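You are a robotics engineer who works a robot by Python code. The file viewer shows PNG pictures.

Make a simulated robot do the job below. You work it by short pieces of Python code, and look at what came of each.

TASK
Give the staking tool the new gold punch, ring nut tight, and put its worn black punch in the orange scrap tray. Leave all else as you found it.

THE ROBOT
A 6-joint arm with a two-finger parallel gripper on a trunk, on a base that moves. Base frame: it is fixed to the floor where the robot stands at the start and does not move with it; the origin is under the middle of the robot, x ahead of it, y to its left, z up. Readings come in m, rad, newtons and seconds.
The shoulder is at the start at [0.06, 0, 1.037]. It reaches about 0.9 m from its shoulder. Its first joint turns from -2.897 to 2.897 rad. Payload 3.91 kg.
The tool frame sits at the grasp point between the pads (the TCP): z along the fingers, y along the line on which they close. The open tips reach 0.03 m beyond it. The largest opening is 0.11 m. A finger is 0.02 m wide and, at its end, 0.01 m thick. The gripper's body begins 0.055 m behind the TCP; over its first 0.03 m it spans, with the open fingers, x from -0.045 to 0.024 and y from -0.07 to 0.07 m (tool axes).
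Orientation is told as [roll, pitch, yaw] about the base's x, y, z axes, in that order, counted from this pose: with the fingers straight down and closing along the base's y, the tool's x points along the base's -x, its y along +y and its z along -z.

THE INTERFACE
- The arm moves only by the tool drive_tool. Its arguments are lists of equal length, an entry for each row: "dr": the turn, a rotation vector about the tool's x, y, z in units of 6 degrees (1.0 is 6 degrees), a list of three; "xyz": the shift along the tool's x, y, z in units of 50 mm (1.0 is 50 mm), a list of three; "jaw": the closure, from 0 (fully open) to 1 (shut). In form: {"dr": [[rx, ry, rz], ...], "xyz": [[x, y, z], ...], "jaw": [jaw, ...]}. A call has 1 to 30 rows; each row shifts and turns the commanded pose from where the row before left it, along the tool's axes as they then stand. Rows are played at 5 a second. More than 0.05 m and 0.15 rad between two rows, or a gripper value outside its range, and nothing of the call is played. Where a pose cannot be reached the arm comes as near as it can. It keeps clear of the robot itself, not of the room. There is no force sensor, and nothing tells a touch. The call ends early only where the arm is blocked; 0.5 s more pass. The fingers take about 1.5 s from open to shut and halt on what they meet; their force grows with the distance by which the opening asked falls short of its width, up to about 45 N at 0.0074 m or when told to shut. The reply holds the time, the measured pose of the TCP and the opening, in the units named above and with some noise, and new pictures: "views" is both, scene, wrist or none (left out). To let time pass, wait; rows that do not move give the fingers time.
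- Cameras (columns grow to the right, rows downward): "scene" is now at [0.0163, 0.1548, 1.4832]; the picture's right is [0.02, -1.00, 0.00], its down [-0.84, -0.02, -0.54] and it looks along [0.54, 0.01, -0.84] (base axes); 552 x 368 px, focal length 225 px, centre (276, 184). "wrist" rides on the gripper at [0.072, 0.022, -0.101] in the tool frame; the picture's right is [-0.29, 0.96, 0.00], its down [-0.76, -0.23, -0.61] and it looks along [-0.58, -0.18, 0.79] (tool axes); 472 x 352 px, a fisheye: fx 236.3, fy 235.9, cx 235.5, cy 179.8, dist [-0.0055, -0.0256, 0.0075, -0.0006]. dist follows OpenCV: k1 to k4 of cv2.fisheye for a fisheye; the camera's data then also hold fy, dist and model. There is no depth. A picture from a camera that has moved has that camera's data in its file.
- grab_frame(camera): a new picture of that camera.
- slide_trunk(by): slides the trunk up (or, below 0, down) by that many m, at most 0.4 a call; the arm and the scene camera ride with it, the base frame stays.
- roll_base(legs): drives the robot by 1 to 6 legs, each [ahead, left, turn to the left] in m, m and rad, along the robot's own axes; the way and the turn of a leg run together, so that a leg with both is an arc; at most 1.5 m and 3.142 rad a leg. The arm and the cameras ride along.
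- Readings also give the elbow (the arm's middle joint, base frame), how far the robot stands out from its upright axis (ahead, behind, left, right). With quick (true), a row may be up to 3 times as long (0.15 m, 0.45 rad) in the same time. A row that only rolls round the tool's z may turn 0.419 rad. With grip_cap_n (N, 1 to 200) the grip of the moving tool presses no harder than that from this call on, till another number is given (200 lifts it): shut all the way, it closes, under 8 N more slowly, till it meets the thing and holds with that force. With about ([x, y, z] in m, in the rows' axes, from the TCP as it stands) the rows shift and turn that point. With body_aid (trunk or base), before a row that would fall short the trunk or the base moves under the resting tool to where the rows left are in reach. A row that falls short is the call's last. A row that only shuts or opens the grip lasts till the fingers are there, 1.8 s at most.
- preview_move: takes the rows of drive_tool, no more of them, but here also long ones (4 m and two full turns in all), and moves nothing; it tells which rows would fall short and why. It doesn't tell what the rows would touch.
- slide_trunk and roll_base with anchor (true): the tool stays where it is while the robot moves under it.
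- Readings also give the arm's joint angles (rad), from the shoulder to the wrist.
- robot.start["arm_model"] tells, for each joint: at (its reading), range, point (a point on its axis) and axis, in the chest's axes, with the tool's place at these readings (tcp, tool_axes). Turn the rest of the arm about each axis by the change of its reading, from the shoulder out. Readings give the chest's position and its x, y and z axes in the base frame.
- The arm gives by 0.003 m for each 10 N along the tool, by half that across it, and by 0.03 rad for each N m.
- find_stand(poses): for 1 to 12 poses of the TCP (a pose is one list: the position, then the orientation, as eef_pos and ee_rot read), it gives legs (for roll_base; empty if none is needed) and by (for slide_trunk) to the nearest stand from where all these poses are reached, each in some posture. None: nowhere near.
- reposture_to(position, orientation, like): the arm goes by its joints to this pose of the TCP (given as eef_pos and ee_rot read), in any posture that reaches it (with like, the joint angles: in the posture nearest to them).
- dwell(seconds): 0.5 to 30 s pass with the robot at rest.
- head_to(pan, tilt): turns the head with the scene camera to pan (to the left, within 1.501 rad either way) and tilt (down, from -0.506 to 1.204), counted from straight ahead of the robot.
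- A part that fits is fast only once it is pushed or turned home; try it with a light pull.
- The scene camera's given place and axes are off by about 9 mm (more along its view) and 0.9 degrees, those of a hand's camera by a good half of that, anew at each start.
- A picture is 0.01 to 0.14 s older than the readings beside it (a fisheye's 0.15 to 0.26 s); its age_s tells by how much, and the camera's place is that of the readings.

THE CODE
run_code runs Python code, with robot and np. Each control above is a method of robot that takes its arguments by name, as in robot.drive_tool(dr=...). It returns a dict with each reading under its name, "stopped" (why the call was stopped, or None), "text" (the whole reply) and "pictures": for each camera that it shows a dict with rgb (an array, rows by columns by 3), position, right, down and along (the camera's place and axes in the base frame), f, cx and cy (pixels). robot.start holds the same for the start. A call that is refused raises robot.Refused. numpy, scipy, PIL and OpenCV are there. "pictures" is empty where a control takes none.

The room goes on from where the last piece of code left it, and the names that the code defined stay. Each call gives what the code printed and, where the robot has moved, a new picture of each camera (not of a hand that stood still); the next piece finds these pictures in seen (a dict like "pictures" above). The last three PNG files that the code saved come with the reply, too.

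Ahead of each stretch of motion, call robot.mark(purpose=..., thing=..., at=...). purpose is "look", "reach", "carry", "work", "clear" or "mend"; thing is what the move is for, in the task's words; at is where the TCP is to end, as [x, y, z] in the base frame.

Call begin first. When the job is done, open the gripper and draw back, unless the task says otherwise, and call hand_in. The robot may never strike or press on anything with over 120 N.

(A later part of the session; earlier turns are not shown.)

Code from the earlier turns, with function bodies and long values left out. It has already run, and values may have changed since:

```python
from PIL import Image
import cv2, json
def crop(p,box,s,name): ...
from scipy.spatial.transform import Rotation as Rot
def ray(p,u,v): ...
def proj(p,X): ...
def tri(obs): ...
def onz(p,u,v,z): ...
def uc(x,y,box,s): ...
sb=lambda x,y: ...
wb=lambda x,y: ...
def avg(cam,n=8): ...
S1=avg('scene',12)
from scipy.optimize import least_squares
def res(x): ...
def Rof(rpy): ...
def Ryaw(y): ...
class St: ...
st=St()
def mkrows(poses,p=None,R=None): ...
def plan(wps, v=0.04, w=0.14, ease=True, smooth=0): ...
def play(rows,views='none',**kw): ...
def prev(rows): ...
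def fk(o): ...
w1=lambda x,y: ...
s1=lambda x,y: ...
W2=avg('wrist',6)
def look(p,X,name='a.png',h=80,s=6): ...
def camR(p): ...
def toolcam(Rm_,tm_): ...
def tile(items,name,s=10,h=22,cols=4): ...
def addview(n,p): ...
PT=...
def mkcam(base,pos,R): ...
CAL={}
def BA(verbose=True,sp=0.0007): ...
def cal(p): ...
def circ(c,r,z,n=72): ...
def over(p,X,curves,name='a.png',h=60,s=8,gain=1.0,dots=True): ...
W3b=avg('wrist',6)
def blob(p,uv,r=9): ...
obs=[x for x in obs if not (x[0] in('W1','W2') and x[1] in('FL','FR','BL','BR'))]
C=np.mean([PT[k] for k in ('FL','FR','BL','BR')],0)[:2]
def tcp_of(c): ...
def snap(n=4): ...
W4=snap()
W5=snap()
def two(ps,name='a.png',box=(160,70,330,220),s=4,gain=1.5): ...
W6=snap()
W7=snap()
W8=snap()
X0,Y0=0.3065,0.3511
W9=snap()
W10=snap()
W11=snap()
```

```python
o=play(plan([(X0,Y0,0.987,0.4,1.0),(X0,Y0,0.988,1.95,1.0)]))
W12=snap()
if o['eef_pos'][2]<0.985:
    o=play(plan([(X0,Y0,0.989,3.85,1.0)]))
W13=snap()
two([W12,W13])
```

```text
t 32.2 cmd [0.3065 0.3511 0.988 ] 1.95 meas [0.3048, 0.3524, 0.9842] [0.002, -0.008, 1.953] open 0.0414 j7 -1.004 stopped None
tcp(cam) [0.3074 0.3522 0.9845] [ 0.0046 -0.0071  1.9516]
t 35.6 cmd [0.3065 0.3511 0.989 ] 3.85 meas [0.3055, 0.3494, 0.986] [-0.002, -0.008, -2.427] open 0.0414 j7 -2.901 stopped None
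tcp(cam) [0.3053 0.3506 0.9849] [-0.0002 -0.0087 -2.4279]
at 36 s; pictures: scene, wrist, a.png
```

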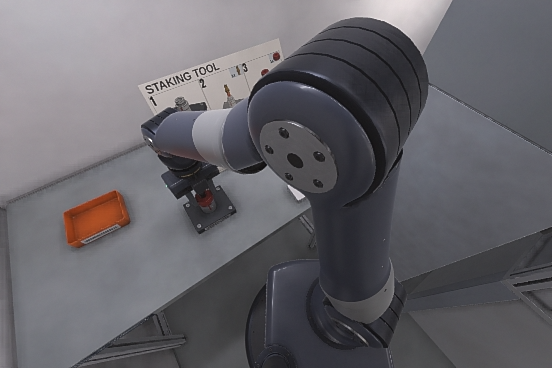

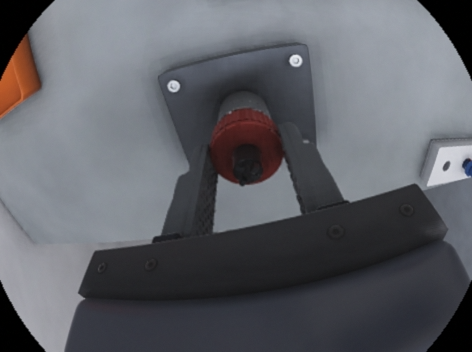

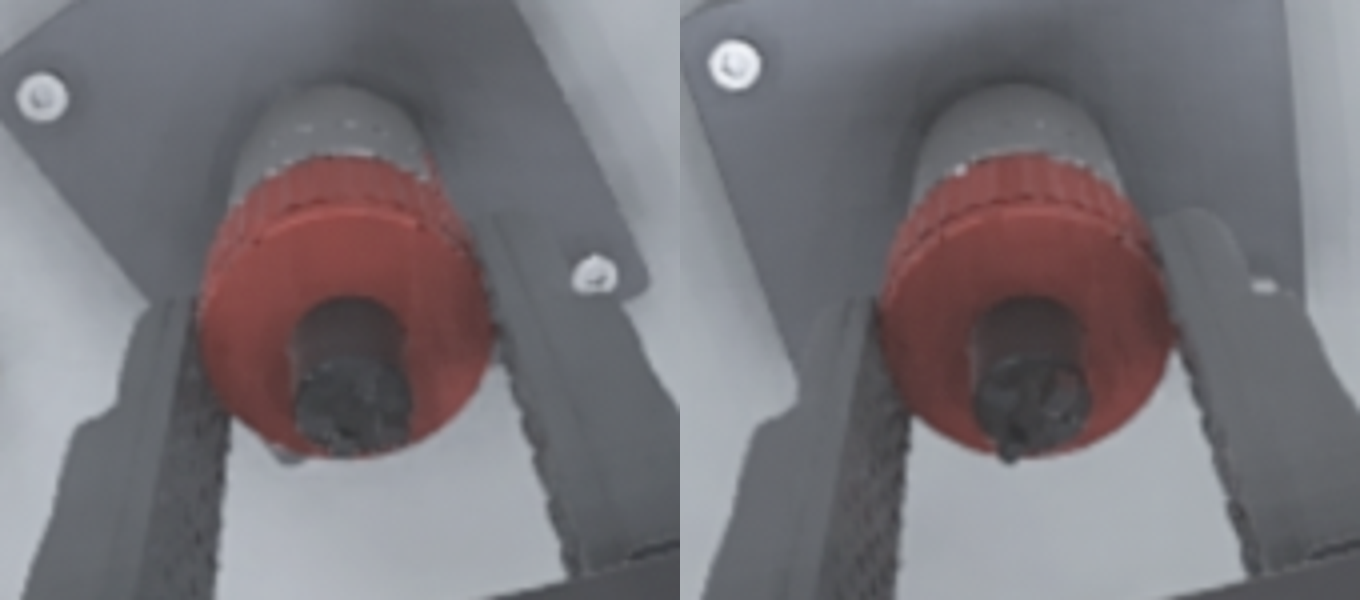

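```python
from scipy.ndimage import map_coordinates
def fitscrews(p,keys=('FL','FR','BL','BR'),r=11,verbose=False):
    c=cal(p);pts=[]
    for k in keys:
        q=proj(c,PT[k])[0]
        try:
            b=blob(p,q,r)
            if np.linalg.norm(b-q)<3.5: pts.append((k,b))
        except Exception as e: pass
    t,R=tcp_of(c)
    def mk(x):
        R2=Rot.from_rotvec(x[3:]).as_matrix()@R;return mkcam(p,t+x[:3]+R2@CAL['tm'],R2@CAL['Rm'])
    s=least_squares(lambda x:np.r_[x[:3]/0.0007,x[3:]/0.0015,np.ravel([(proj(mk(x),PT[k])[0]-b)/0.3 for k,b in pts])],np.zeros(6),x_scale=0.001)
    if verbose: print([k for k,b in pts],s.x,s.cost)
    return mk(s.x),pts
def redmask(p):
    f=p['rgb'].astype(float);return (f[...,0]-(f[...,1]+f[...,2])/2)/(f.sum(2)/3+10)
def nutfit(c,c0,z0,H=0.017,r=0.022,thr=0.3):
    # silhouette points of the red nut, fit centre and height
    m=redmask(c);uv0=proj(c,[c0[0],c0[1],z0-H/2])[0];pts=[]
    for a in np.linspace(0,2*np.pi,72,endpoint=False):
        rr=np.arange(18,55,.25);v=map_coordinates(m,[uv0[1]+rr*np.sin(a),uv0[0]+rr*np.cos(a)],order=1)
        i=np.where(v>thr)[0]
        if len(i)>12 and i[-1]<len(rr)-2: pts.append(uv0+rr[i[-1]]*np.array([np.cos(a),np.sin(a)]))
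    return np.array(pts)
for n,p in [('4',W4),('5',W5),('6',W6),('7',W7),('8',W8),('10',W10),('11',W11),('12',W12),('13',W13)]:
    c,pts=fitscrews(p);t,R=tcp_of(c)
    m=redmask(p);col=m[100:135,240:247].mean(1);i=np.argmax(col>0.3);v=100+i-1+(0.3-col[i-1])/(col[i]-col[i-1])
    o_,d=ray(c,243,v)
    # meet the cylinder r=0.022 about C
    oc=o_[:2]-C;A=d[:2]@d[:2];B=2*oc@d[:2];D=oc@oc-0.022**2;s=(-B-np.sqrt(B*B-4*A*D))/(2*A)
    print(n,[k for k,b in pts],t,round(v,2),'nut bottom z',round((o_+s*d)[2],4))
```

```text
4 ['FL', 'BL', 'BR'] [0.3066 0.35   0.9773] 112.07 nut bottom z 0.9452
5 ['FL', 'FR', 'BL'] [0.3076 0.3508 0.9777] 112.21 nut bottom z 0.9458
6 ['FL', 'FR', 'BR'] [0.3067 0.3516 0.9782] 112.13 nut bottom z 0.9464
7 ['BL', 'BR'] [0.3067 0.3501 0.9789] 111.74 nut bottom z 0.9452
8 ['BL', 'BR'] [0.3066 0.3503 0.9792] 111.62 nut bottom z 0.9456
10 ['FL', 'BL', 'BR'] [0.3067 0.3499 0.9811] 110.35 nut bottom z 0.9461
11 ['FL', 'FR', 'BL'] [0.3084 0.3513 0.9814] 109.72 nut bottom z 0.9464
12 ['FL', 'FR', 'BR'] [0.3062 0.3518 0.9844] 108.68 nut bottom z 0.9474
13 ['BL', 'BR'] [0.3063 0.35   0.9845] 108.16 nut bottom z 0.9459
at 36 s; pictures: none, as the robot has not moved
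```

```python
def unwrap(c,cen,r,zs,angs,gain=1):
    A,Z=np.meshgrid(angs,zs)
    X=np.stack([cen[0]+r*np.cos(A),cen[1]+r*np.sin(A),Z],-1).reshape(-1,3)
    uv=proj(c,X)
    return np.stack([map_coordinates(c['rgb'][...,k].astype(float),[uv[:,1],uv[:,0]],order=3) for k in range(3)],-1).reshape(len(zs),len(angs),3)
out=[]
for n,p in [('4',W4),('5',W5),('6',W6),('7',W7),('8',W8),('10',W10),('11',W11),('12',W12),('13',W13)]:
    c,pts=fitscrews(p);t,R=tcp_of(c);a0=np.arctan2(*(c['position'][:2]-C)[::-1])
    im=unwrap(c,C,0.022,np.linspace(0.972,0.935,111),a0+np.linspace(-1.1,1.1,700))
    g=im[40:70,:,0].mean(0);g=g-cv2.GaussianBlur(g[None],(0,0),25)[0];aa=np.linspace(-1.1,1.1,700)
    best=max(range(20,70),key=lambda N:abs((g*np.hanning(700)*np.exp(1j*N*aa)).sum()))
    print(n,best,[ (N,round(float(np.angle((g*np.hanning(700)*np.exp(1j*N*aa)).sum())),2)) for N in (best,40,48)])
    im=np.clip(255*(np.clip(im,0,255)/255)**(1/1.5),0,255).astype(np.uint8);im=np.ascontiguousarray(im);cv2.putText(im,n,(5,20),0,0.7,(255,255,0),2);out.append(im)
Image.fromarray(np.vstack(out)).save('a.png')
two([W7,W13],'b.png',box=(195,85,295,205),s=7)
```

```text
4 35 [(35, -2.83), (40, 1.7), (48, 1.56)]
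5 33 [(33, -2.07), (40, 0.98), (48, -1.79)]
6 34 [(34, -1.55), (40, 0.05), (48, -1.25)]
7 34 [(34, 2.15), (40, -0.33), (48, -0.38)]
8 34 [(34, 2.46), (40, -0.12), (48, -0.39)]
10 34 [(34, 2.5), (40, -0.34), (48, -1.46)]
11 34 [(34, 1.71), (40, -1.88), (48, -0.28)]
12 24 [(24, -3.11), (40, 2.73), (48, 2.04)]
13 32 [(32, -2.22), (40, 1.04), (48, 0.36)]
at 36 s; pictures: a.png, b.png
```

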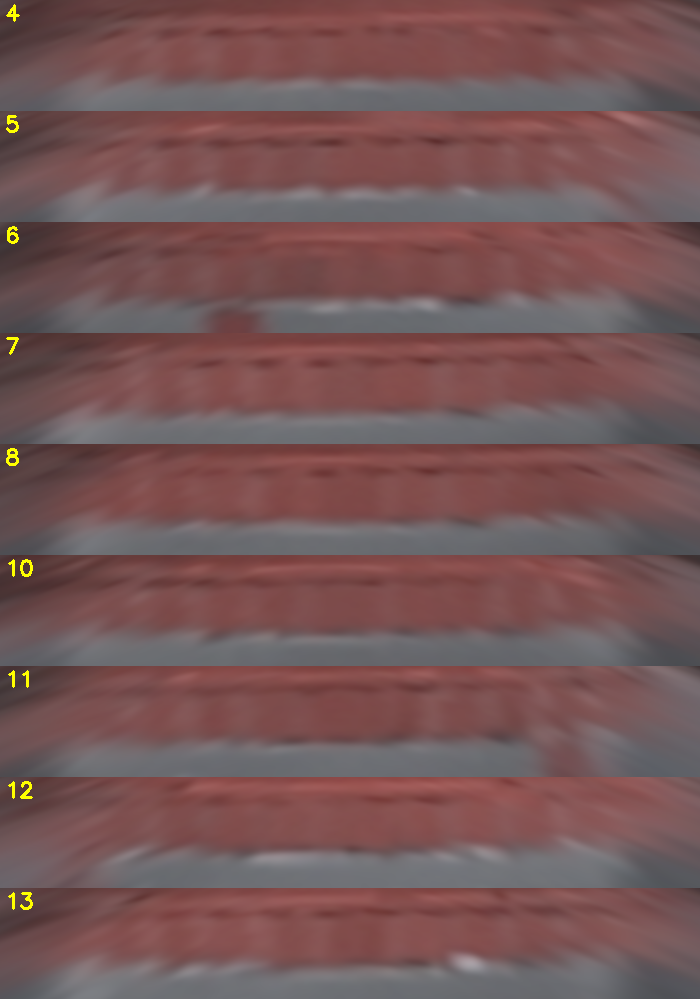

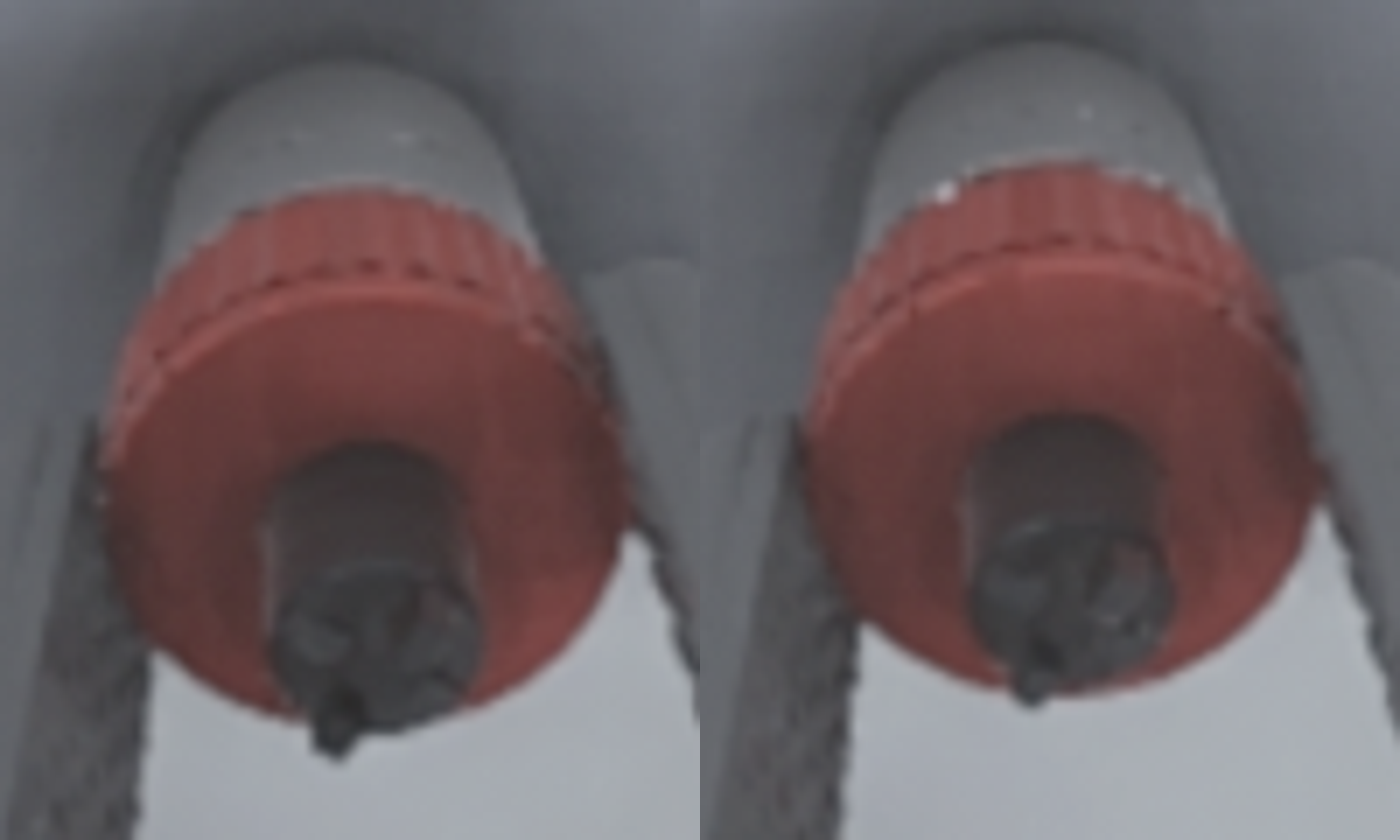

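```python
o=play(plan([(X0,Y0,0.9935,3.85,1.0)],v=0.003,ease=False))
W14=snap()
two([W13,W14],'b.png',box=(195,85,295,205),s=7)
```

```text
t 36.3 cmd [0.3065 0.3511 0.9935] 3.85 meas [0.3045, 0.3498, 0.9861] [-0.004, -0.012, -2.426] open 0.0417 j7 -2.908 stopped None
tcp(cam) [0.3064 0.3504 0.9863] [-0.0031 -0.0128 -2.4257]
at 36 s; pictures: scene, wrist, b.png
```

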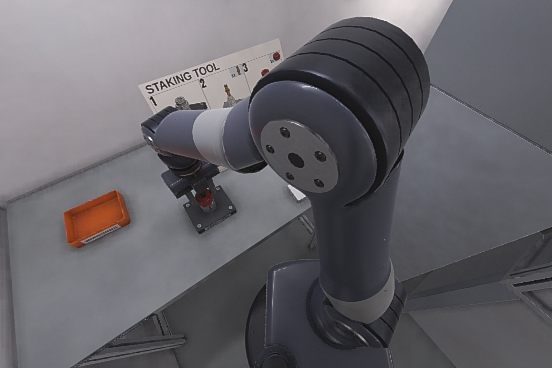

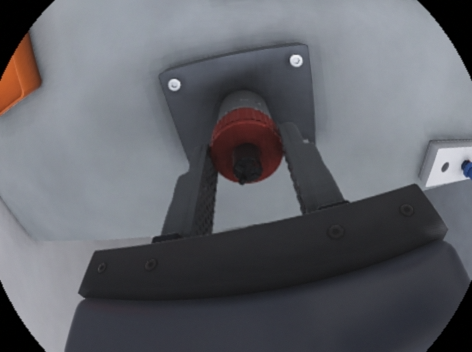

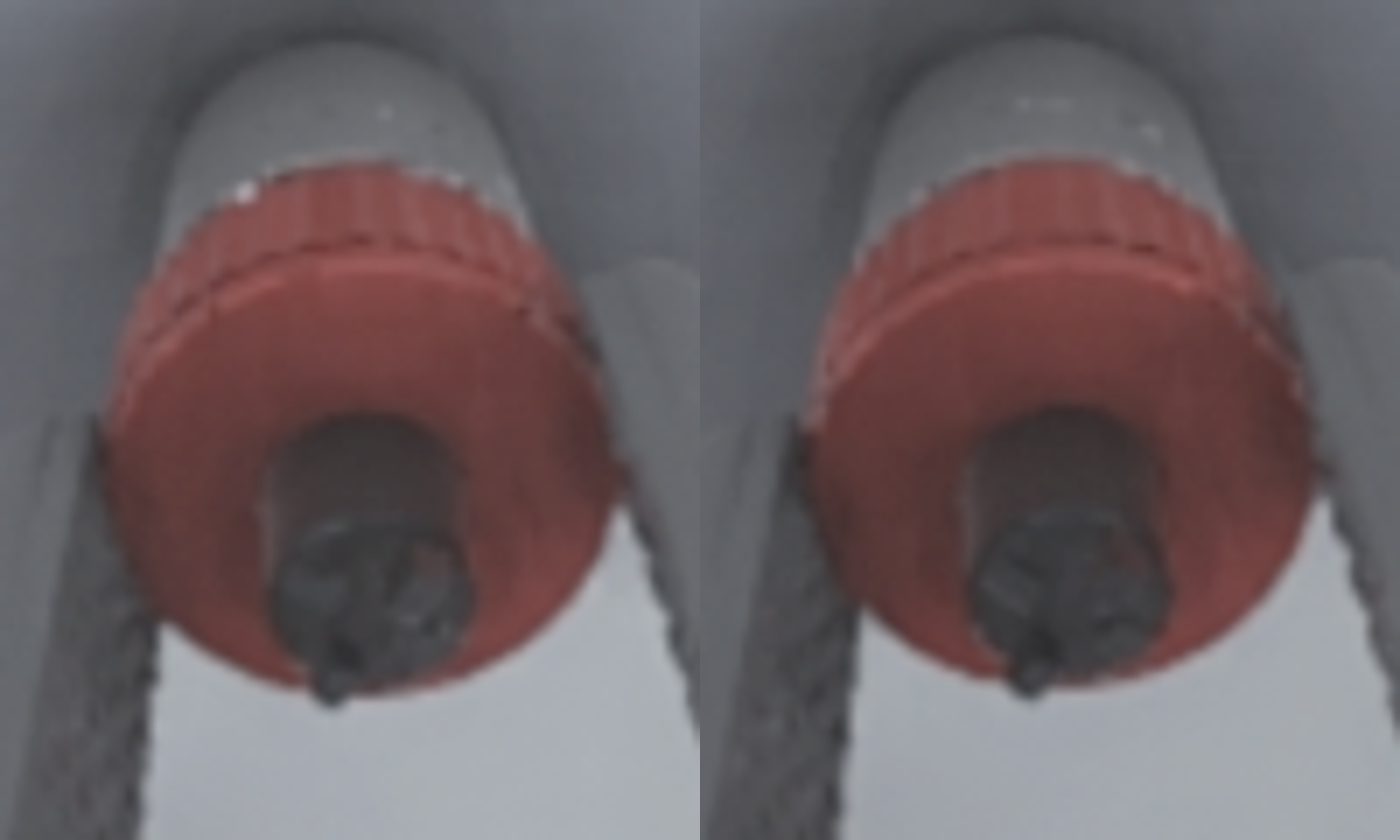

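```python
def edgepts(p,c,cen,r,z,angs,sign=1,span=6):
    # subpixel red edge near the projected circle
    f=p['rgb'].astype(float);m=f[...,0]-(f[...,1]+f[...,2])/2;out=[]
    cu=proj(c,[cen[0],cen[1],z])[0]
    for a in angs:
        q=proj(c,[cen[0]+r*np.cos(a),cen[1]+r*np.sin(a),z])[0];d=(q-cu)/np.linalg.norm(q-cu)
        ss=np.arange(-span,span,.1);v=map_coordinates(m,[q[1]+ss*d[1],q[0]+ss*d[0]],order=3)*sign
        g=cv2.GaussianBlur(np.gradient(v)[None],(0,0),5)[0];i=np.argmin(g);out.append(q+ss[i]*d)
    return np.array(out)
def zof(c,pts,cen,r):
    zs=[]
    for u,v in pts:
        o_,d=ray(c,u,v);oc=o_[:2]-cen;A=d[:2]@d[:2];B=2*oc@d[:2];D=oc@oc-r*r;q=B*B-4*A*D
        zs.append([(o_+d*(-B+sg*np.sqrt(max(q,0)))/(2*A))[2] for sg in(-1,1)])
    return np.median(zs,0)
for n,p,zt in [('3',W3b,0),('4',W4,0),('5',W5,0),('6',W6,.001),('7',W7,.002),('8',W8,.002),('9',W9,.002),('10',W10,.002),('11',W11,.002),('12',W12,.003),('13',W13,.003),('14',W14,.003)]:
    c,pts=fitscrews(p);t,R=tcp_of(c);a0=np.arctan2(*(c['position'][:2]-C)[::-1])
    far=edgepts(p,c,C,0.022,0.961+zt,a0+np.pi+np.r_[np.linspace(-.85,-.55,6),np.linspace(.55,.85,6)])
    near=edgepts(p,c,C,0.022,0.945+zt,a0+np.linspace(-.5,.5,15))
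    hole=edgepts(p,c,C,0.0082,0.962+zt,a0+np.linspace(-.6,.6,15),sign=-1)
    print(n,round(t[2],4),'far top',zof(c,far,C,0.022)[1].round(4),'near bottom',zof(c,near,C,0.022)[0].round(4),'hole',zof(c,hole,C,0.0082)[0].round(4))
S2=avg('scene',12)
two([S1,S2],'a.png',box=(185,178,230,228),s=14)
```

```text
3 0.9776 far top 0.9629 near bottom 0.945 hole 0.9638
4 0.9773 far top 0.9628 near bottom 0.9448 hole 0.9636
5 0.9777 far top 0.9632 near bottom 0.9457 hole 0.9641
6 0.9782 far top 0.9637 near bottom 0.9459 hole 0.9648
7 0.9789 far top 0.9639 near bottom 0.9453 hole 0.9647
8 0.9792 far top 0.9641 near bottom 0.9461 hole 0.965
9 0.9812 far top 0.9647 near bottom 0.9468 hole 0.9656
10 0.9811 far top 0.9644 near bottom 0.9463 hole 0.9657
11 0.9814 far top 0.9649 near bottom 0.947 hole 0.9665
12 0.9844 far top 0.966 near bottom 0.9476 hole 0.9669
13 0.9845 far top 0.965 near bottom 0.9468 hole 0.9662
14 0.9858 far top 0.9656 near bottom 0.9469 hole 0.9664
at 36 s; pictures: a.png
```

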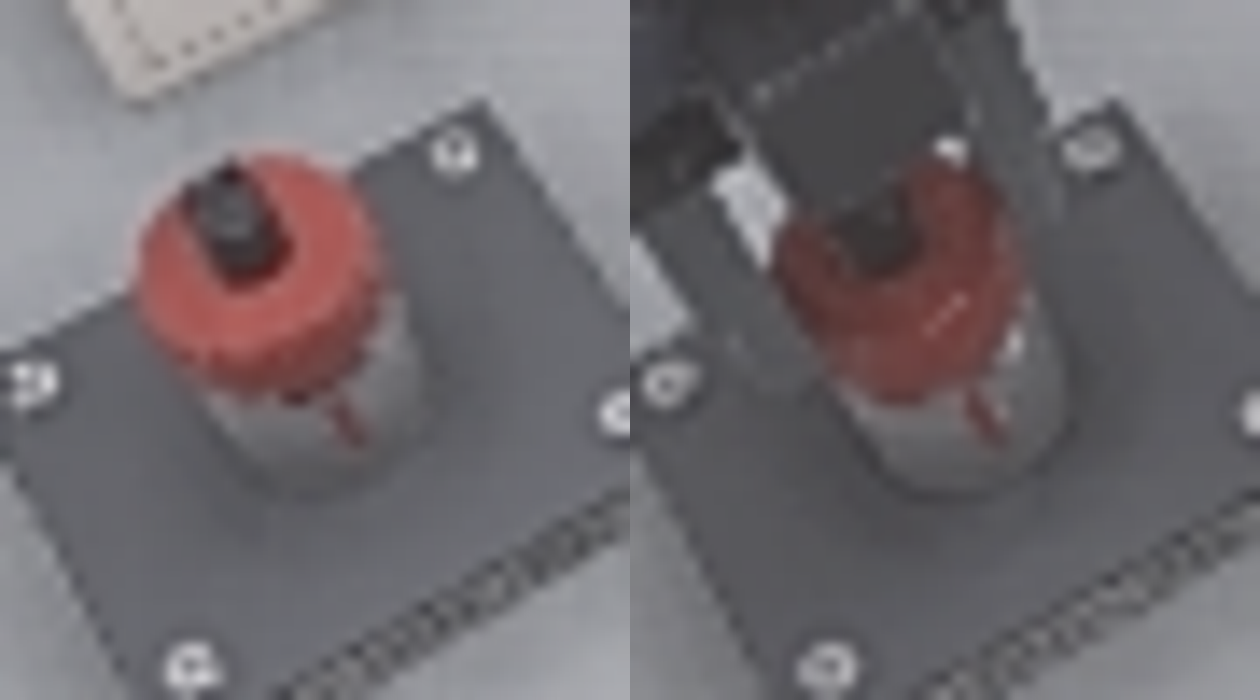

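```python
def nutz(p,zt,tag=''):
    c,pts=fitscrews(p);t,R=tcp_of(c);a0=np.arctan2(*(c['position'][:2]-C)[::-1])
    far=edgepts(p,c,C,0.022,0.963+zt,a0+np.pi+np.r_[np.linspace(-.85,-.55,6),np.linspace(.55,.85,6)])
    near=edgepts(p,c,C,0.022,0.945+zt,a0+np.linspace(-.5,.5,15))
    hole=edgepts(p,c,C,0.0082,0.9637+zt,a0+np.linspace(-.6,.6,15),sign=-1)
    r=[zof(c,far,C,0.022)[1]-0.9628,zof(c,near,C,0.022)[0]-0.945,zof(c,hole,C,0.0082)[0]-0.9637]
    print(tag,'tcp',t,'nut rise mm',np.round(np.array(r)*1000,1));return r
robot.mark(purpose='work',thing='ring nut',at=[X0,Y0,0.977])
o=play(np.array([[X0,Y0,0.986,3.85,1.0],[X0,Y0,0.986,3.85,0.45]]))
o=play(plan([(X0,Y0,0.986,-1.6,0.45)],w=0.41))  if False else None
rows=plan([(X0,Y0,0.986,-1.62,0.45)],w=0.41)
rows=np.vstack([rows,[[X0,Y0,0.981,-1.76,0.45],[X0,Y0,0.9765,-1.9,0.45],[X0,Y0,0.9765,-1.9,1.0]]])
o=play(rows)
W15=snap();nutz(W15,.003)
o=play(plan([(X0,Y0,0.983,-0.9,1.0),(X0,Y0,0.9855,0.1,1.0)]))
W16=snap();nutz(W16,.004)
two([W15,W16],'b.png',box=(195,85,295,205),s=7)
```

```text
t 37.1 cmd [0.3065 0.3511 0.986 ] 3.85 meas [0.3087, 0.3505, 0.9877] [0.001, -0.001, -2.427] open 0.0605 j7 -2.904 stopped None
t 41.9 cmd [0.3065 0.3511 0.9765] -1.9 meas [0.3055, 0.351, 0.9798] [-0.004, -0.003, -1.9] open 0.0416 j7 2.857 stopped None
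tcp(cam) [0.3061 0.3485 0.9785] [-0.0044 -0.0048 -1.9012]
 tcp [0.3069 0.3504 0.9781] nut rise mm [2.9 2.1 2.8]
t 45.5 cmd [0.3065 0.3511 0.9855] 0.1 meas [0.3055, 0.3515, 0.9795] [-0.003, 0.006, 0.104] open 0.0416 j7 0.852 stopped None
tcp(cam) [0.3063 0.351  0.9786] [-0.0007  0.0049  0.1021]
 tcp [0.3071 0.3511 0.9784] nut rise mm [3.  1.7 3.3]
at 45 s; pictures: scene, wrist, b.png
```

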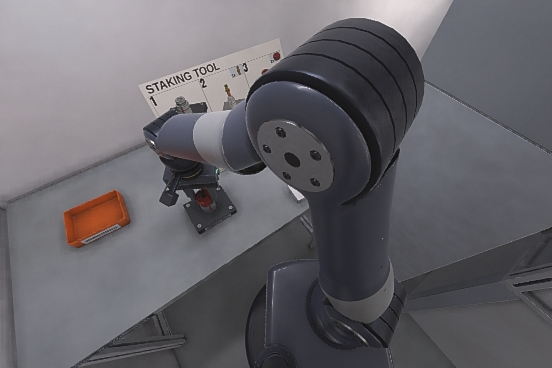

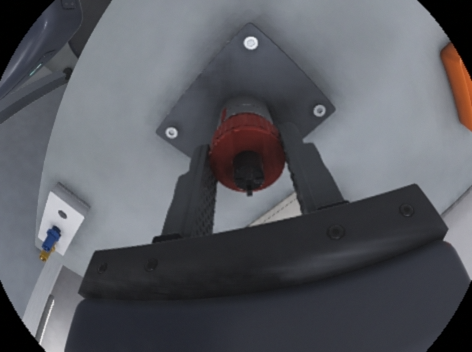

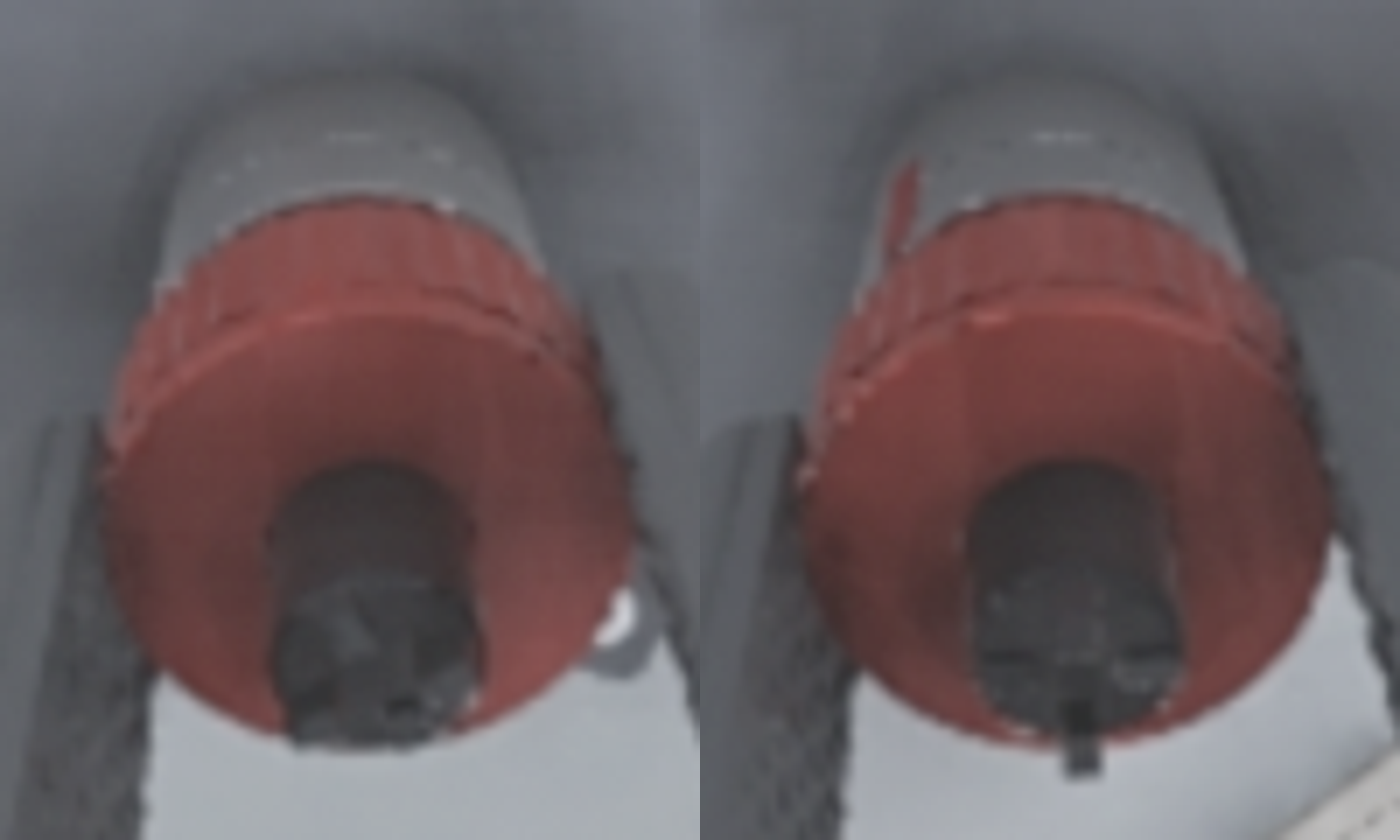

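```python
o=play(plan([(X0,Y0,0.985,1.95,1.0)]))
W17=snap();r=nutz(W17,.004)
if r[0]<0.006:
    o=play(plan([(X0,Y0,0.9855,3.85,1.0)]))
W18=snap();nutz(W18,.004)
two([W17,W18],'b.png',box=(195,85,295,205),s=7)
```

```text
t 48.8 cmd [0.3065 0.3511 0.985 ] 1.95 meas [0.3066, 0.3508, 0.9805] [0.001, 0.002, 1.953] open 0.0416 j7 -0.993 stopped None
tcp(cam) [0.3061 0.3503 0.9796] [0.0022 0.0033 1.9517]
 tcp [0.3064 0.3512 0.98  ] nut rise mm [4.6 4.3 5. ]
t 52.1 cmd [0.3065 0.3511 0.9855] 3.85 meas [0.3066, 0.3507, 0.981] [-0.002, -0.002, -2.432] open 0.0416 j7 -2.896 stopped None
tcp(cam) [0.3073 0.3496 0.9798] [ 0.0028 -0.0034 -2.4324]
 tcp [0.3069 0.35   0.9795] nut rise mm [3.8 2.8 3.7]
at 52 s; pictures: scene, wrist, b.png
```

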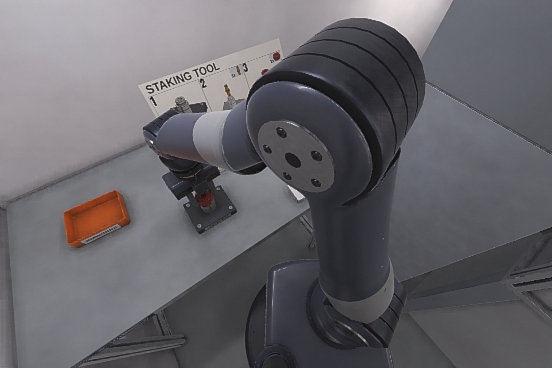

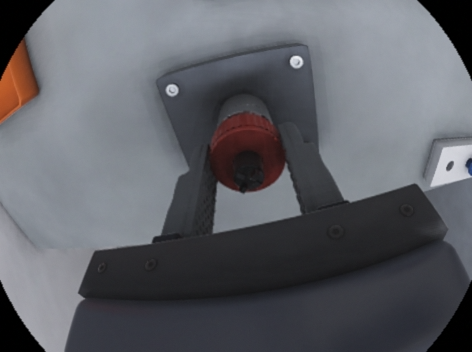

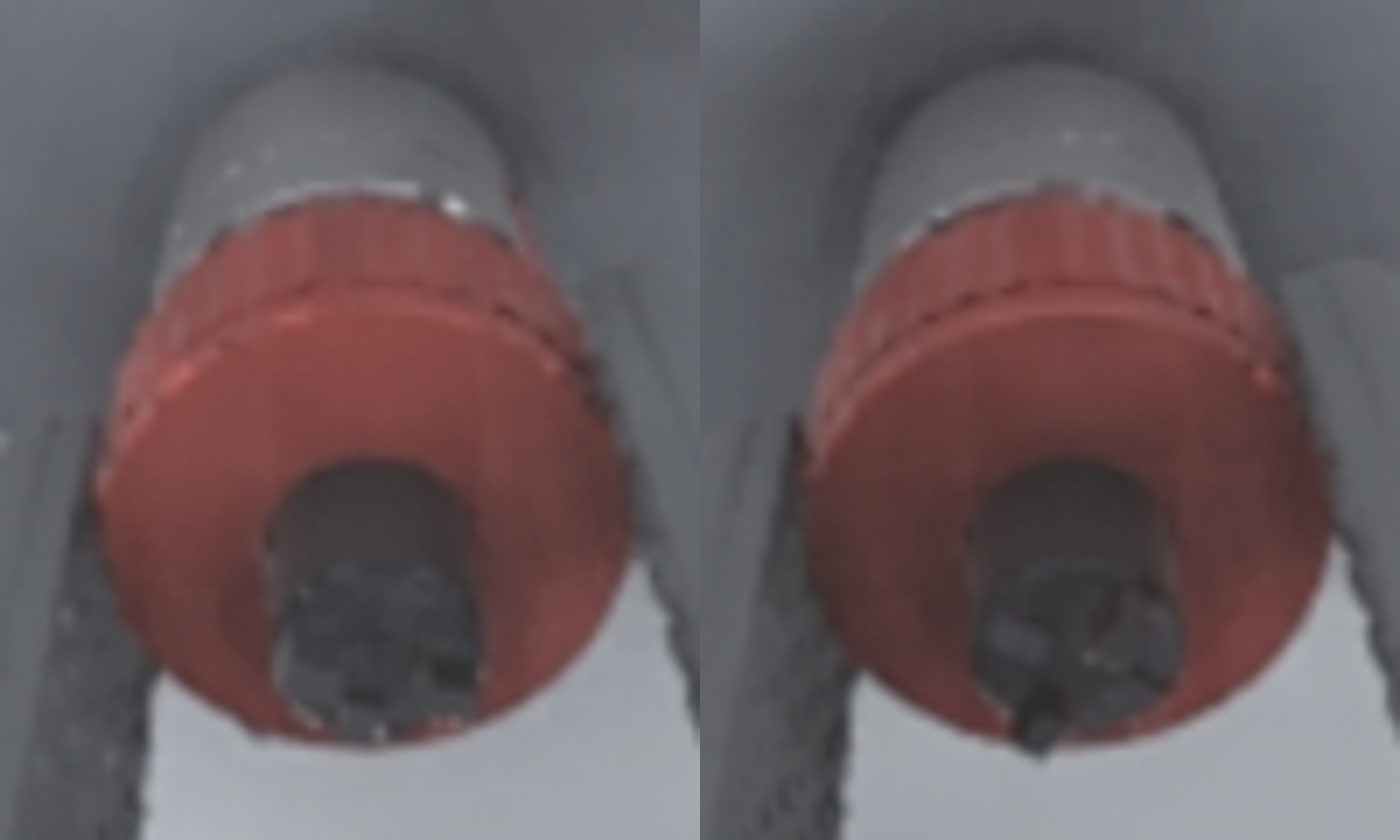

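```python
def regrip(z_now,z_new,y_from,y_to):
    rows=[[X0,Y0,z_now,y_from,1.0],[X0,Y0,z_now,y_from,0.45]]
    st_=st.p.copy(),st.yaw,st.jaw
    st.p=np.array([X0,Y0,z_now]);st.jaw=0.45
    sg=np.sign(y_to-y_from)
    r2=plan([(X0,Y0,z_now,y_to-sg*0.14,0.45)],w=0.41)
    st.p,st.yaw,st.jaw=st_
    return play(np.vstack([rows,r2,[[X0,Y0,z_new,y_to,0.45],[X0,Y0,z_new,y_to,1.0]]]))
robot.mark(purpose='work',thing='ring nut',at=[X0,Y0,0.979])
o=regrip(0.980,0.9775,3.85,-1.9)
W19=snap();nutz(W19,.004)
for yw,z in [(0.05,0.9865),(1.95,0.987),(3.85,0.9875)]:
    o=play(plan([(X0,Y0,z,st.yaw+0.5,1.0),(X0,Y0,z,yw,1.0)]))
    W20=snap();r=nutz(W20,.005)
    if z-o['eef_pos'][2]<0.003: break
two([W19,W20],'b.png',box=(195,85,295,205),s=7)
```

```text
t 57.2 cmd [0.3065 0.3511 0.9775] -1.9 meas [0.3055, 0.3509, 0.9809] [0.0, -0.004, -1.9] open 0.0416 j7 2.859 stopped None
tcp(cam) [0.3058 0.3506 0.9808] [ 0.002  -0.0027 -1.9015]
 tcp [0.3065 0.35   0.98  ] nut rise mm [4.5 3.8 4.3]
t 60.6 cmd [0.3065 0.3511 0.9865] 0.05 meas [0.3056, 0.3509, 0.981] [0.003, -0.001, 0.054] open 0.0416 j7 0.902 stopped None
tcp(cam) [0.3076 0.3499 0.9814] [ 0.0008 -0.0019  0.0515]
 tcp [0.3076 0.3511 0.9802] nut rise mm [4.7 3.3 5. ]
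t 63.9 cmd [0.3065 0.3511 0.987 ] 1.95 meas [0.3053, 0.351, 0.9804] [0.004, -0.007, 1.95] open 0.0416 j7 -0.998 stopped None
tcp(cam) [0.3072 0.3506 0.9815] [ 0.005  -0.0052  1.9488]
 tcp [0.3062 0.3516 0.9815] nut rise mm [5.9 5.2 6.3]
t 67.2 cmd [0.3065 0.3511 0.9875] 3.85 meas [0.3035, 0.3502, 0.9812] [0.001, -0.006, -2.428] open 0.0416 j7 -2.897 stopped None
tcp(cam) [0.3065 0.3501 0.9821] [ 0.0027 -0.0059 -2.4266]
 tcp [0.3065 0.3497 0.9814] nut rise mm [5.6 4.8 5.9]
at 67 s; pictures: scene, wrist, b.png
```

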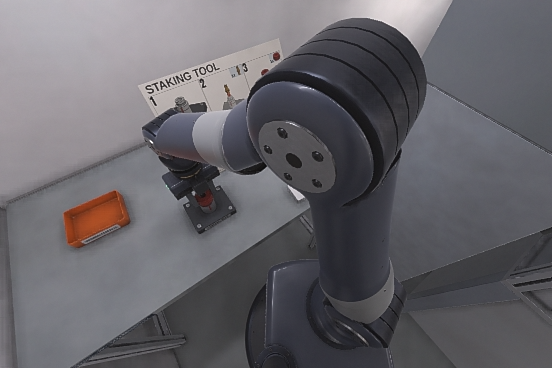

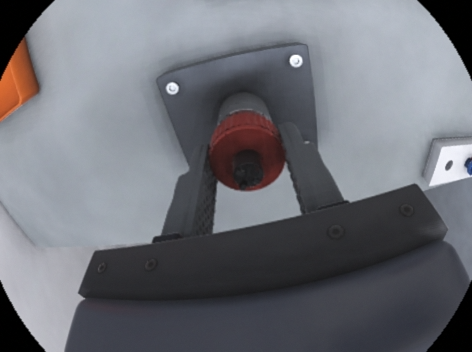

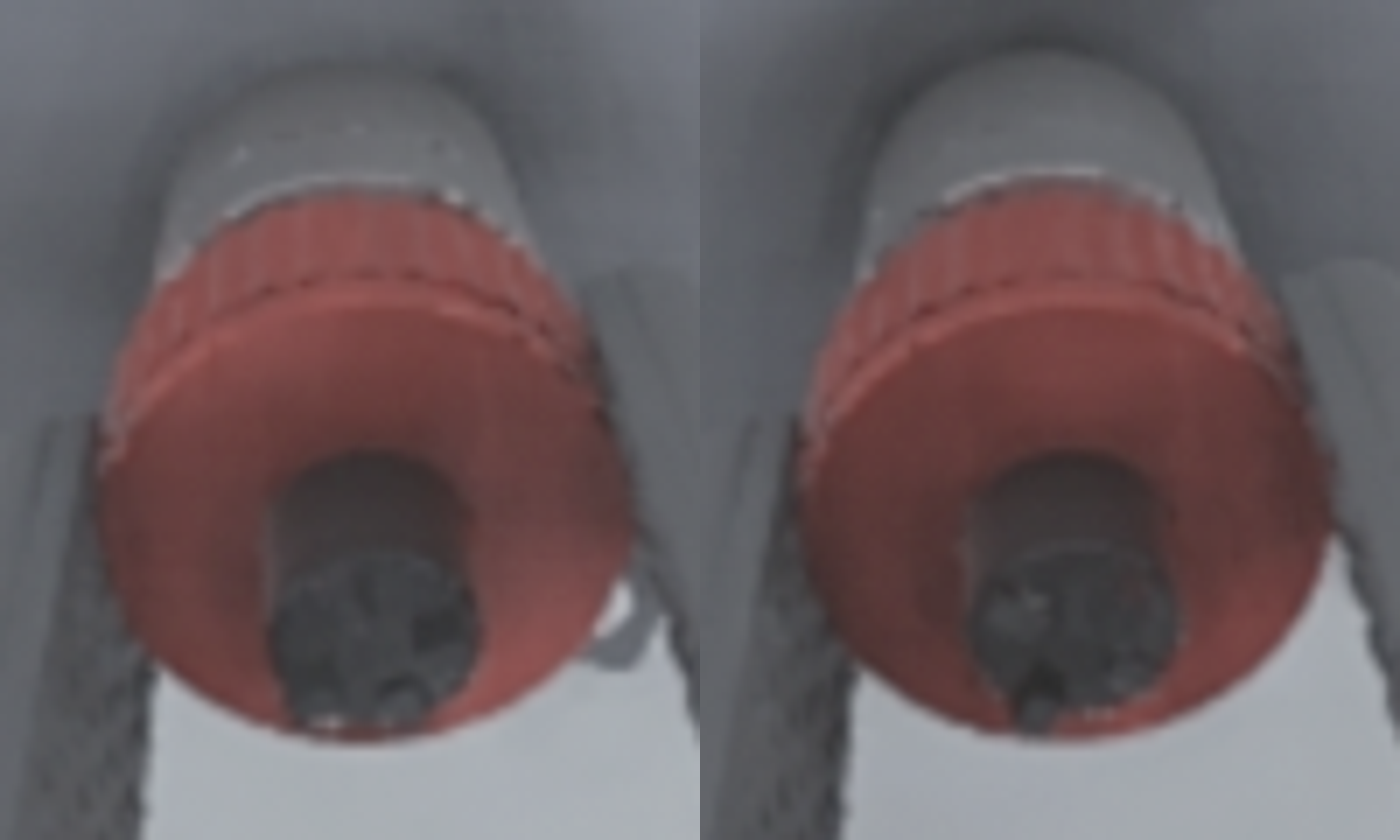

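```python
robot.mark(purpose='work',thing='ring nut',at=[X0,Y0,0.981])
o=regrip(0.9815,0.979,3.85,-1.9)
W21=snap();nutz(W21,.006)
for yw,z in [(0.05,0.988),(1.95,0.9885),(3.85,0.989)]:
    o=play(plan([(X0,Y0,z,st.yaw+0.5,1.0),(X0,Y0,z,yw,1.0)]))
    W22=snap();r=nutz(W22,.007)
    if z-o['eef_pos'][2]<0.0035: break
two([W21,W22],'b.png',box=(195,85,295,205),s=7)
```

```text
t 72.4 cmd [0.3065 0.3511 0.979 ] -1.9 meas [0.3047, 0.3499, 0.9817] [-0.003, -0.003, -1.898] open 0.0416 j7 2.852 stopped None
tcp(cam) [0.3065 0.35   0.9824] [-0.0033 -0.0004 -1.8966]
 tcp [0.3066 0.3495 0.9818] nut rise mm [5.8 4.8 5.8]
t 75.8 cmd [0.3065 0.3511 0.988 ] 0.05 meas [0.3062, 0.3502, 0.9811] [-0.004, 0.001, 0.054] open 0.0416 j7 0.901 stopped None
tcp(cam) [0.3068 0.3506 0.9824] [-0.0016  0.0011  0.0566]
 tcp [0.3079 0.351  0.9819] nut rise mm [5.8 4.2 5.9]
t 79.2 cmd [0.3065 0.3511 0.9885] 1.95 meas [0.3051, 0.3514, 0.9908] [0.006, -0.001, 1.961] open 0.0416 j7 -1.007 stopped None
tcp(cam) [0.3083 0.3505 0.9906] [0.0071 0.0006 1.9609]
 tcp [0.3071 0.3511 0.9908] nut rise mm [13.7 11.5 13.2]
at 79 s; pictures: scene, wrist, b.png
```

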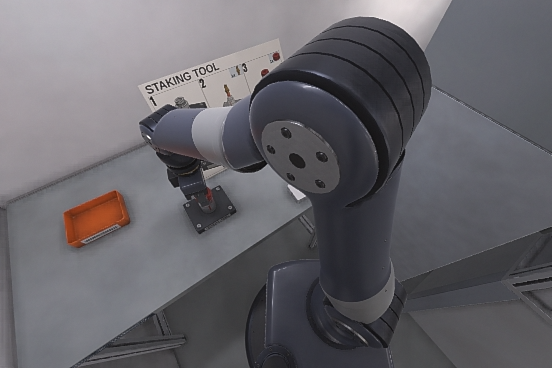

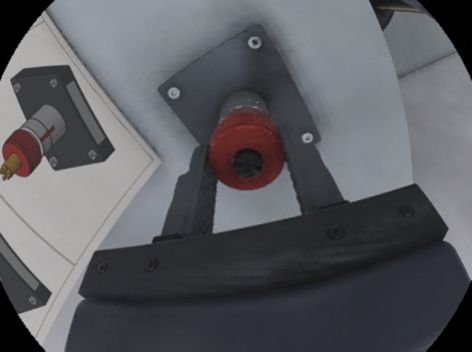

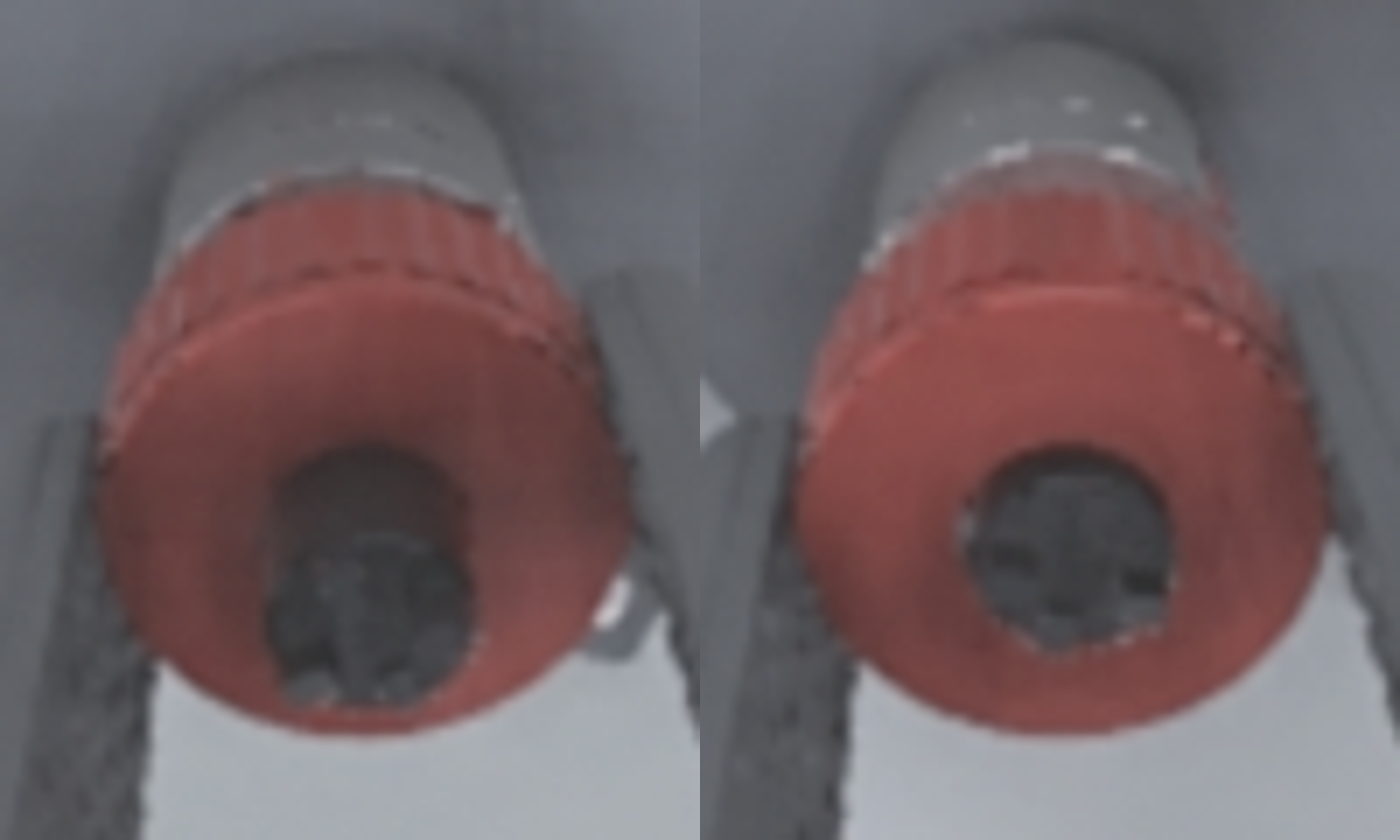

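```python
for n,p in [('W4',W4),('W5',W5),('W6',W6),('W7',W7),('W9',W9),('W11',W11),('W12',W12),('W13',W13),('W16',W16),('W17',W17),('W18',W18),('W20',W20),('W22',W22)]:
    c,pts=fitscrews(p);addview(n,p)
    for k,b in pts:
        if np.linalg.norm(proj(c,PT[k])[0]-b)<0.8: obs.append((n,k,b))
BA(sp=0.0006)
C=np.mean([PT[k] for k in ('FL','FR','BL','BR')],0)[:2];print(C)
cams=CAL['cams']
tf=tile([(W22,(160,162)),(W5,(346,141)),(W2,(269,12)),(S1,(194,185)),(W20,(303,47)),(W20,(160,76)),(W6,(192,40)),(W2,(193,47))],'a.png',s=9,h=18,cols=4)
```

```text
cost 30.523843729367233 236 mount [ 0.0091  0.0004 -0.0011 -0.0011 -0.0075  0.001 ] sd [0.0039 0.0028 0.0013 0.0009 0.0005 0.0007] scene [ 0.0049  0.0068 -0.0019 -0.0021  0.0004  0.0001] pad [0.0013 0.0097]
W0 [ 0.3431 -0.1019  1.1588] [ 0.0001 -0.0001  0.0001 -0.0002 -0.0002  0.0004]
W1 [0.3126 0.2743 1.0638] [-0.0004  0.0006 -0.0002  0.0005  0.0004 -0.0004]
W2 [0.3162 0.3566 1.022 ] [ 0.0006 -0.0006  0.0002 -0.0002 -0.0002  0.0005]
W3b [0.3085 0.3498 0.9776] [-0.0002  0.0005  0.      0.0002  0.0001  0.0004]
W4 [0.3057 0.3497 0.9775] [ 0.0009  0.0004 -0.0001  0.0001 -0.0003  0.0003]
W5 [0.307  0.351  0.9778] [ 0.0009 -0.0002  0.0003 -0.0001 -0.0002  0.0001]
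W6 [0.308  0.3517 0.9785] [-0.0008  0.0001  0.      0.0001  0.0002 -0.0005]
W7 [0.3068 0.3516 0.9792] [-0.0001 -0.0012  0.     -0.0004 -0.0001 -0.0006]
W9 [0.3086 0.3494 0.9817] [-0.0006  0.0002 -0.0003  0.0001  0.0002  0.0004]
W11 [0.3079 0.3516 0.9818] [ 0. -0. -0.  0. -0.  0.]
W12 [0.3074 0.3522 0.9845] [-0.0014 -0.0003  0.0001 -0.0001  0.0003 -0.0002]
W13 [0.3053 0.3506 0.9849] [ 0.0009 -0.0004 -0.0001 -0.0002 -0.0003 -0.0005]
W16 [0.3063 0.351  0.9786] [0. 0. 0. 0. 0. 0.]
W17 [0.3061 0.3503 0.9796] [-0.      0.0007  0.      0.0002  0.     -0.    ]
W18 [0.3073 0.3496 0.9798] [-0.  0.  0. -0. -0.  0.]
W20 [0.3065 0.3501 0.9821] [-0. -0.  0.  0.  0.  0.]
W22 [0.3083 0.3505 0.9906] [ 0. -0. -0. -0. -0.  0.]
BL [0.3093 0.4124 0.9035] [0.0003 0.0004 0.0009]
BR [0.3664 0.3347 0.904 ] [0.0004 0.0003 0.0008]
FL [0.2475 0.3673 0.9033] [0.0005 0.0003 0.0008]
FR [0.3048 0.2893 0.9035] [0.0003 0.0004 0.0009]
c1 [0.3838 0.126  0.9022] [0.0011 0.0013 0.0025]
c2 [0.3343 0.0945 0.9015] [0.0009 0.0012 0.0025]
c3 [ 0.4153 -0.0404  0.9078] [0.002  0.0009 0.0044]
c4 [ 0.4663 -0.0092  0.9055] [0.0024 0.0011 0.0043]
hole [0.3751 0.0851 0.9021] [0.0007 0.0008 0.0015]
nut [0.3072 0.3509 0.9617] [0.0004 0.0004 0.001 ]
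[]
[0.307  0.3509]
at 79 s; pictures: a.png
```

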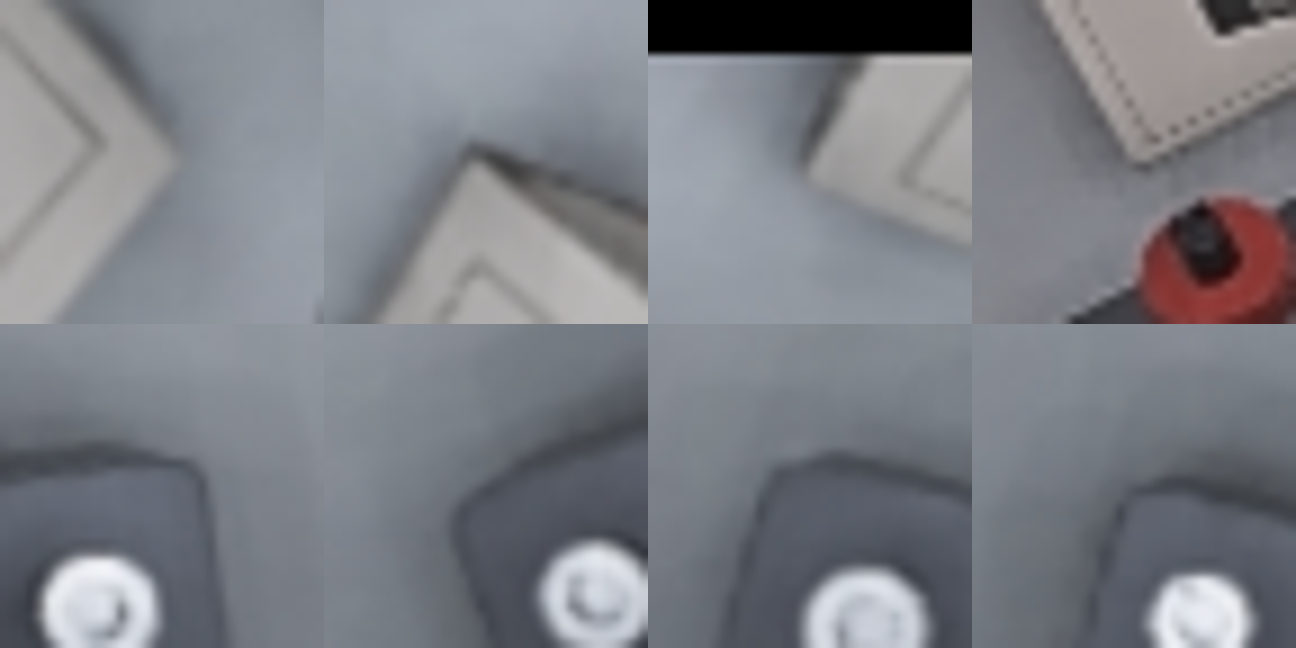

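```python
print('sign',*tri([(cams['W22'],*tf(181,161)),(cams['W5'],*tf(473,155)),(cams['W2'],*tf(803,172)),(cams['S'],*tf(1141,168))]))
ex=(PT['FR']-PT['FL']+PT['BR']-PT['BL']);ex[2]=0;ex/=np.linalg.norm(ex);ny=np.cross([0,0,1],ex);print(ex,ny)
for v,top,bot in [('W20',(200,464),(103,444)),('W6',(772,468),(835,453)),('W2',(1127,494),(1178,480))]:
    T=onz(cams[v],*tf(*top),0.902);o_,d=ray(cams[v],*tf(*bot));s=(T[:2]-o_[:2])@d[:2]/(d[:2]@d[:2]);print(v,T,o_+s*d,(T[:2]-C)@ex[:2],(T[:2]-C)@ny[:2])
for v,top,bot in [('S',s1(300,745),s1(320,788)),('S',s1(832,440),s1(842,482)),('W0',wb(614,112),wb(640,75))]:
    T=onz(cams[v],*top,0.902);o_,d=ray(cams[v],*bot);s=(T[:2]-o_[:2])@d[:2]/(d[:2]@d[:2]);print(v,T,o_+s*d)
def box3(c,hx,hy,z):
    P=[np.r_[c,z]+a*hx*ex+b*hy*ny for a,b in[(-1,-1),(1,-1),(1,1),(-1,1),(-1,-1)]]
    return np.vstack([np.linspace(P[i],P[i+1],25) for i in range(4)])
over(cams['S'],[*C,0.9],[box3(C,.058,.048,0.902),box3(C,.058,.048,0.886)],h=33,s=14,gain=1.3)
over(cams['W0'],[*(C+0.058*ex[:2]),0.9],[box3(C,.058,.048,0.902),box3(C,.058,.048,0.886)],'b.png',h=33,s=14,gain=1.3)
```

```text
sign [0.3875 0.4149 0.8848] [0.0013, 0.0005, 0.0006, 0.0015]
[ 0.5923 -0.8057  0.    ] [ 0.8057  0.5923 -0.    ]
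W20 [0.383  0.3333 0.902 ] [0.3821 0.3331 0.869 ] 0.059163567917819265 0.05079429501806305
W6 [0.3029 0.2738 0.902 ] [0.3029 0.2739 0.8714] 0.05966687418450531 -0.04900436109868653
W2 [0.3118 0.4278 0.902 ] [0.3115 0.4267 0.8712] -0.0591029652351297 0.04937756786443319
S [0.2325 0.3681 0.902 ] [0.2311 0.3695 0.8823]
S [0.2997 0.2733 0.902 ] [0.2994 0.2739 0.8829]
W0 [0.302  0.2553 0.902 ] [0.2811 0.2559 0.9249]
a.png box [175, 173, 241, 239] s 14
b.png box [408, 14, 474, 80] s 14
at 79 s; pictures: a.png, b.png
```

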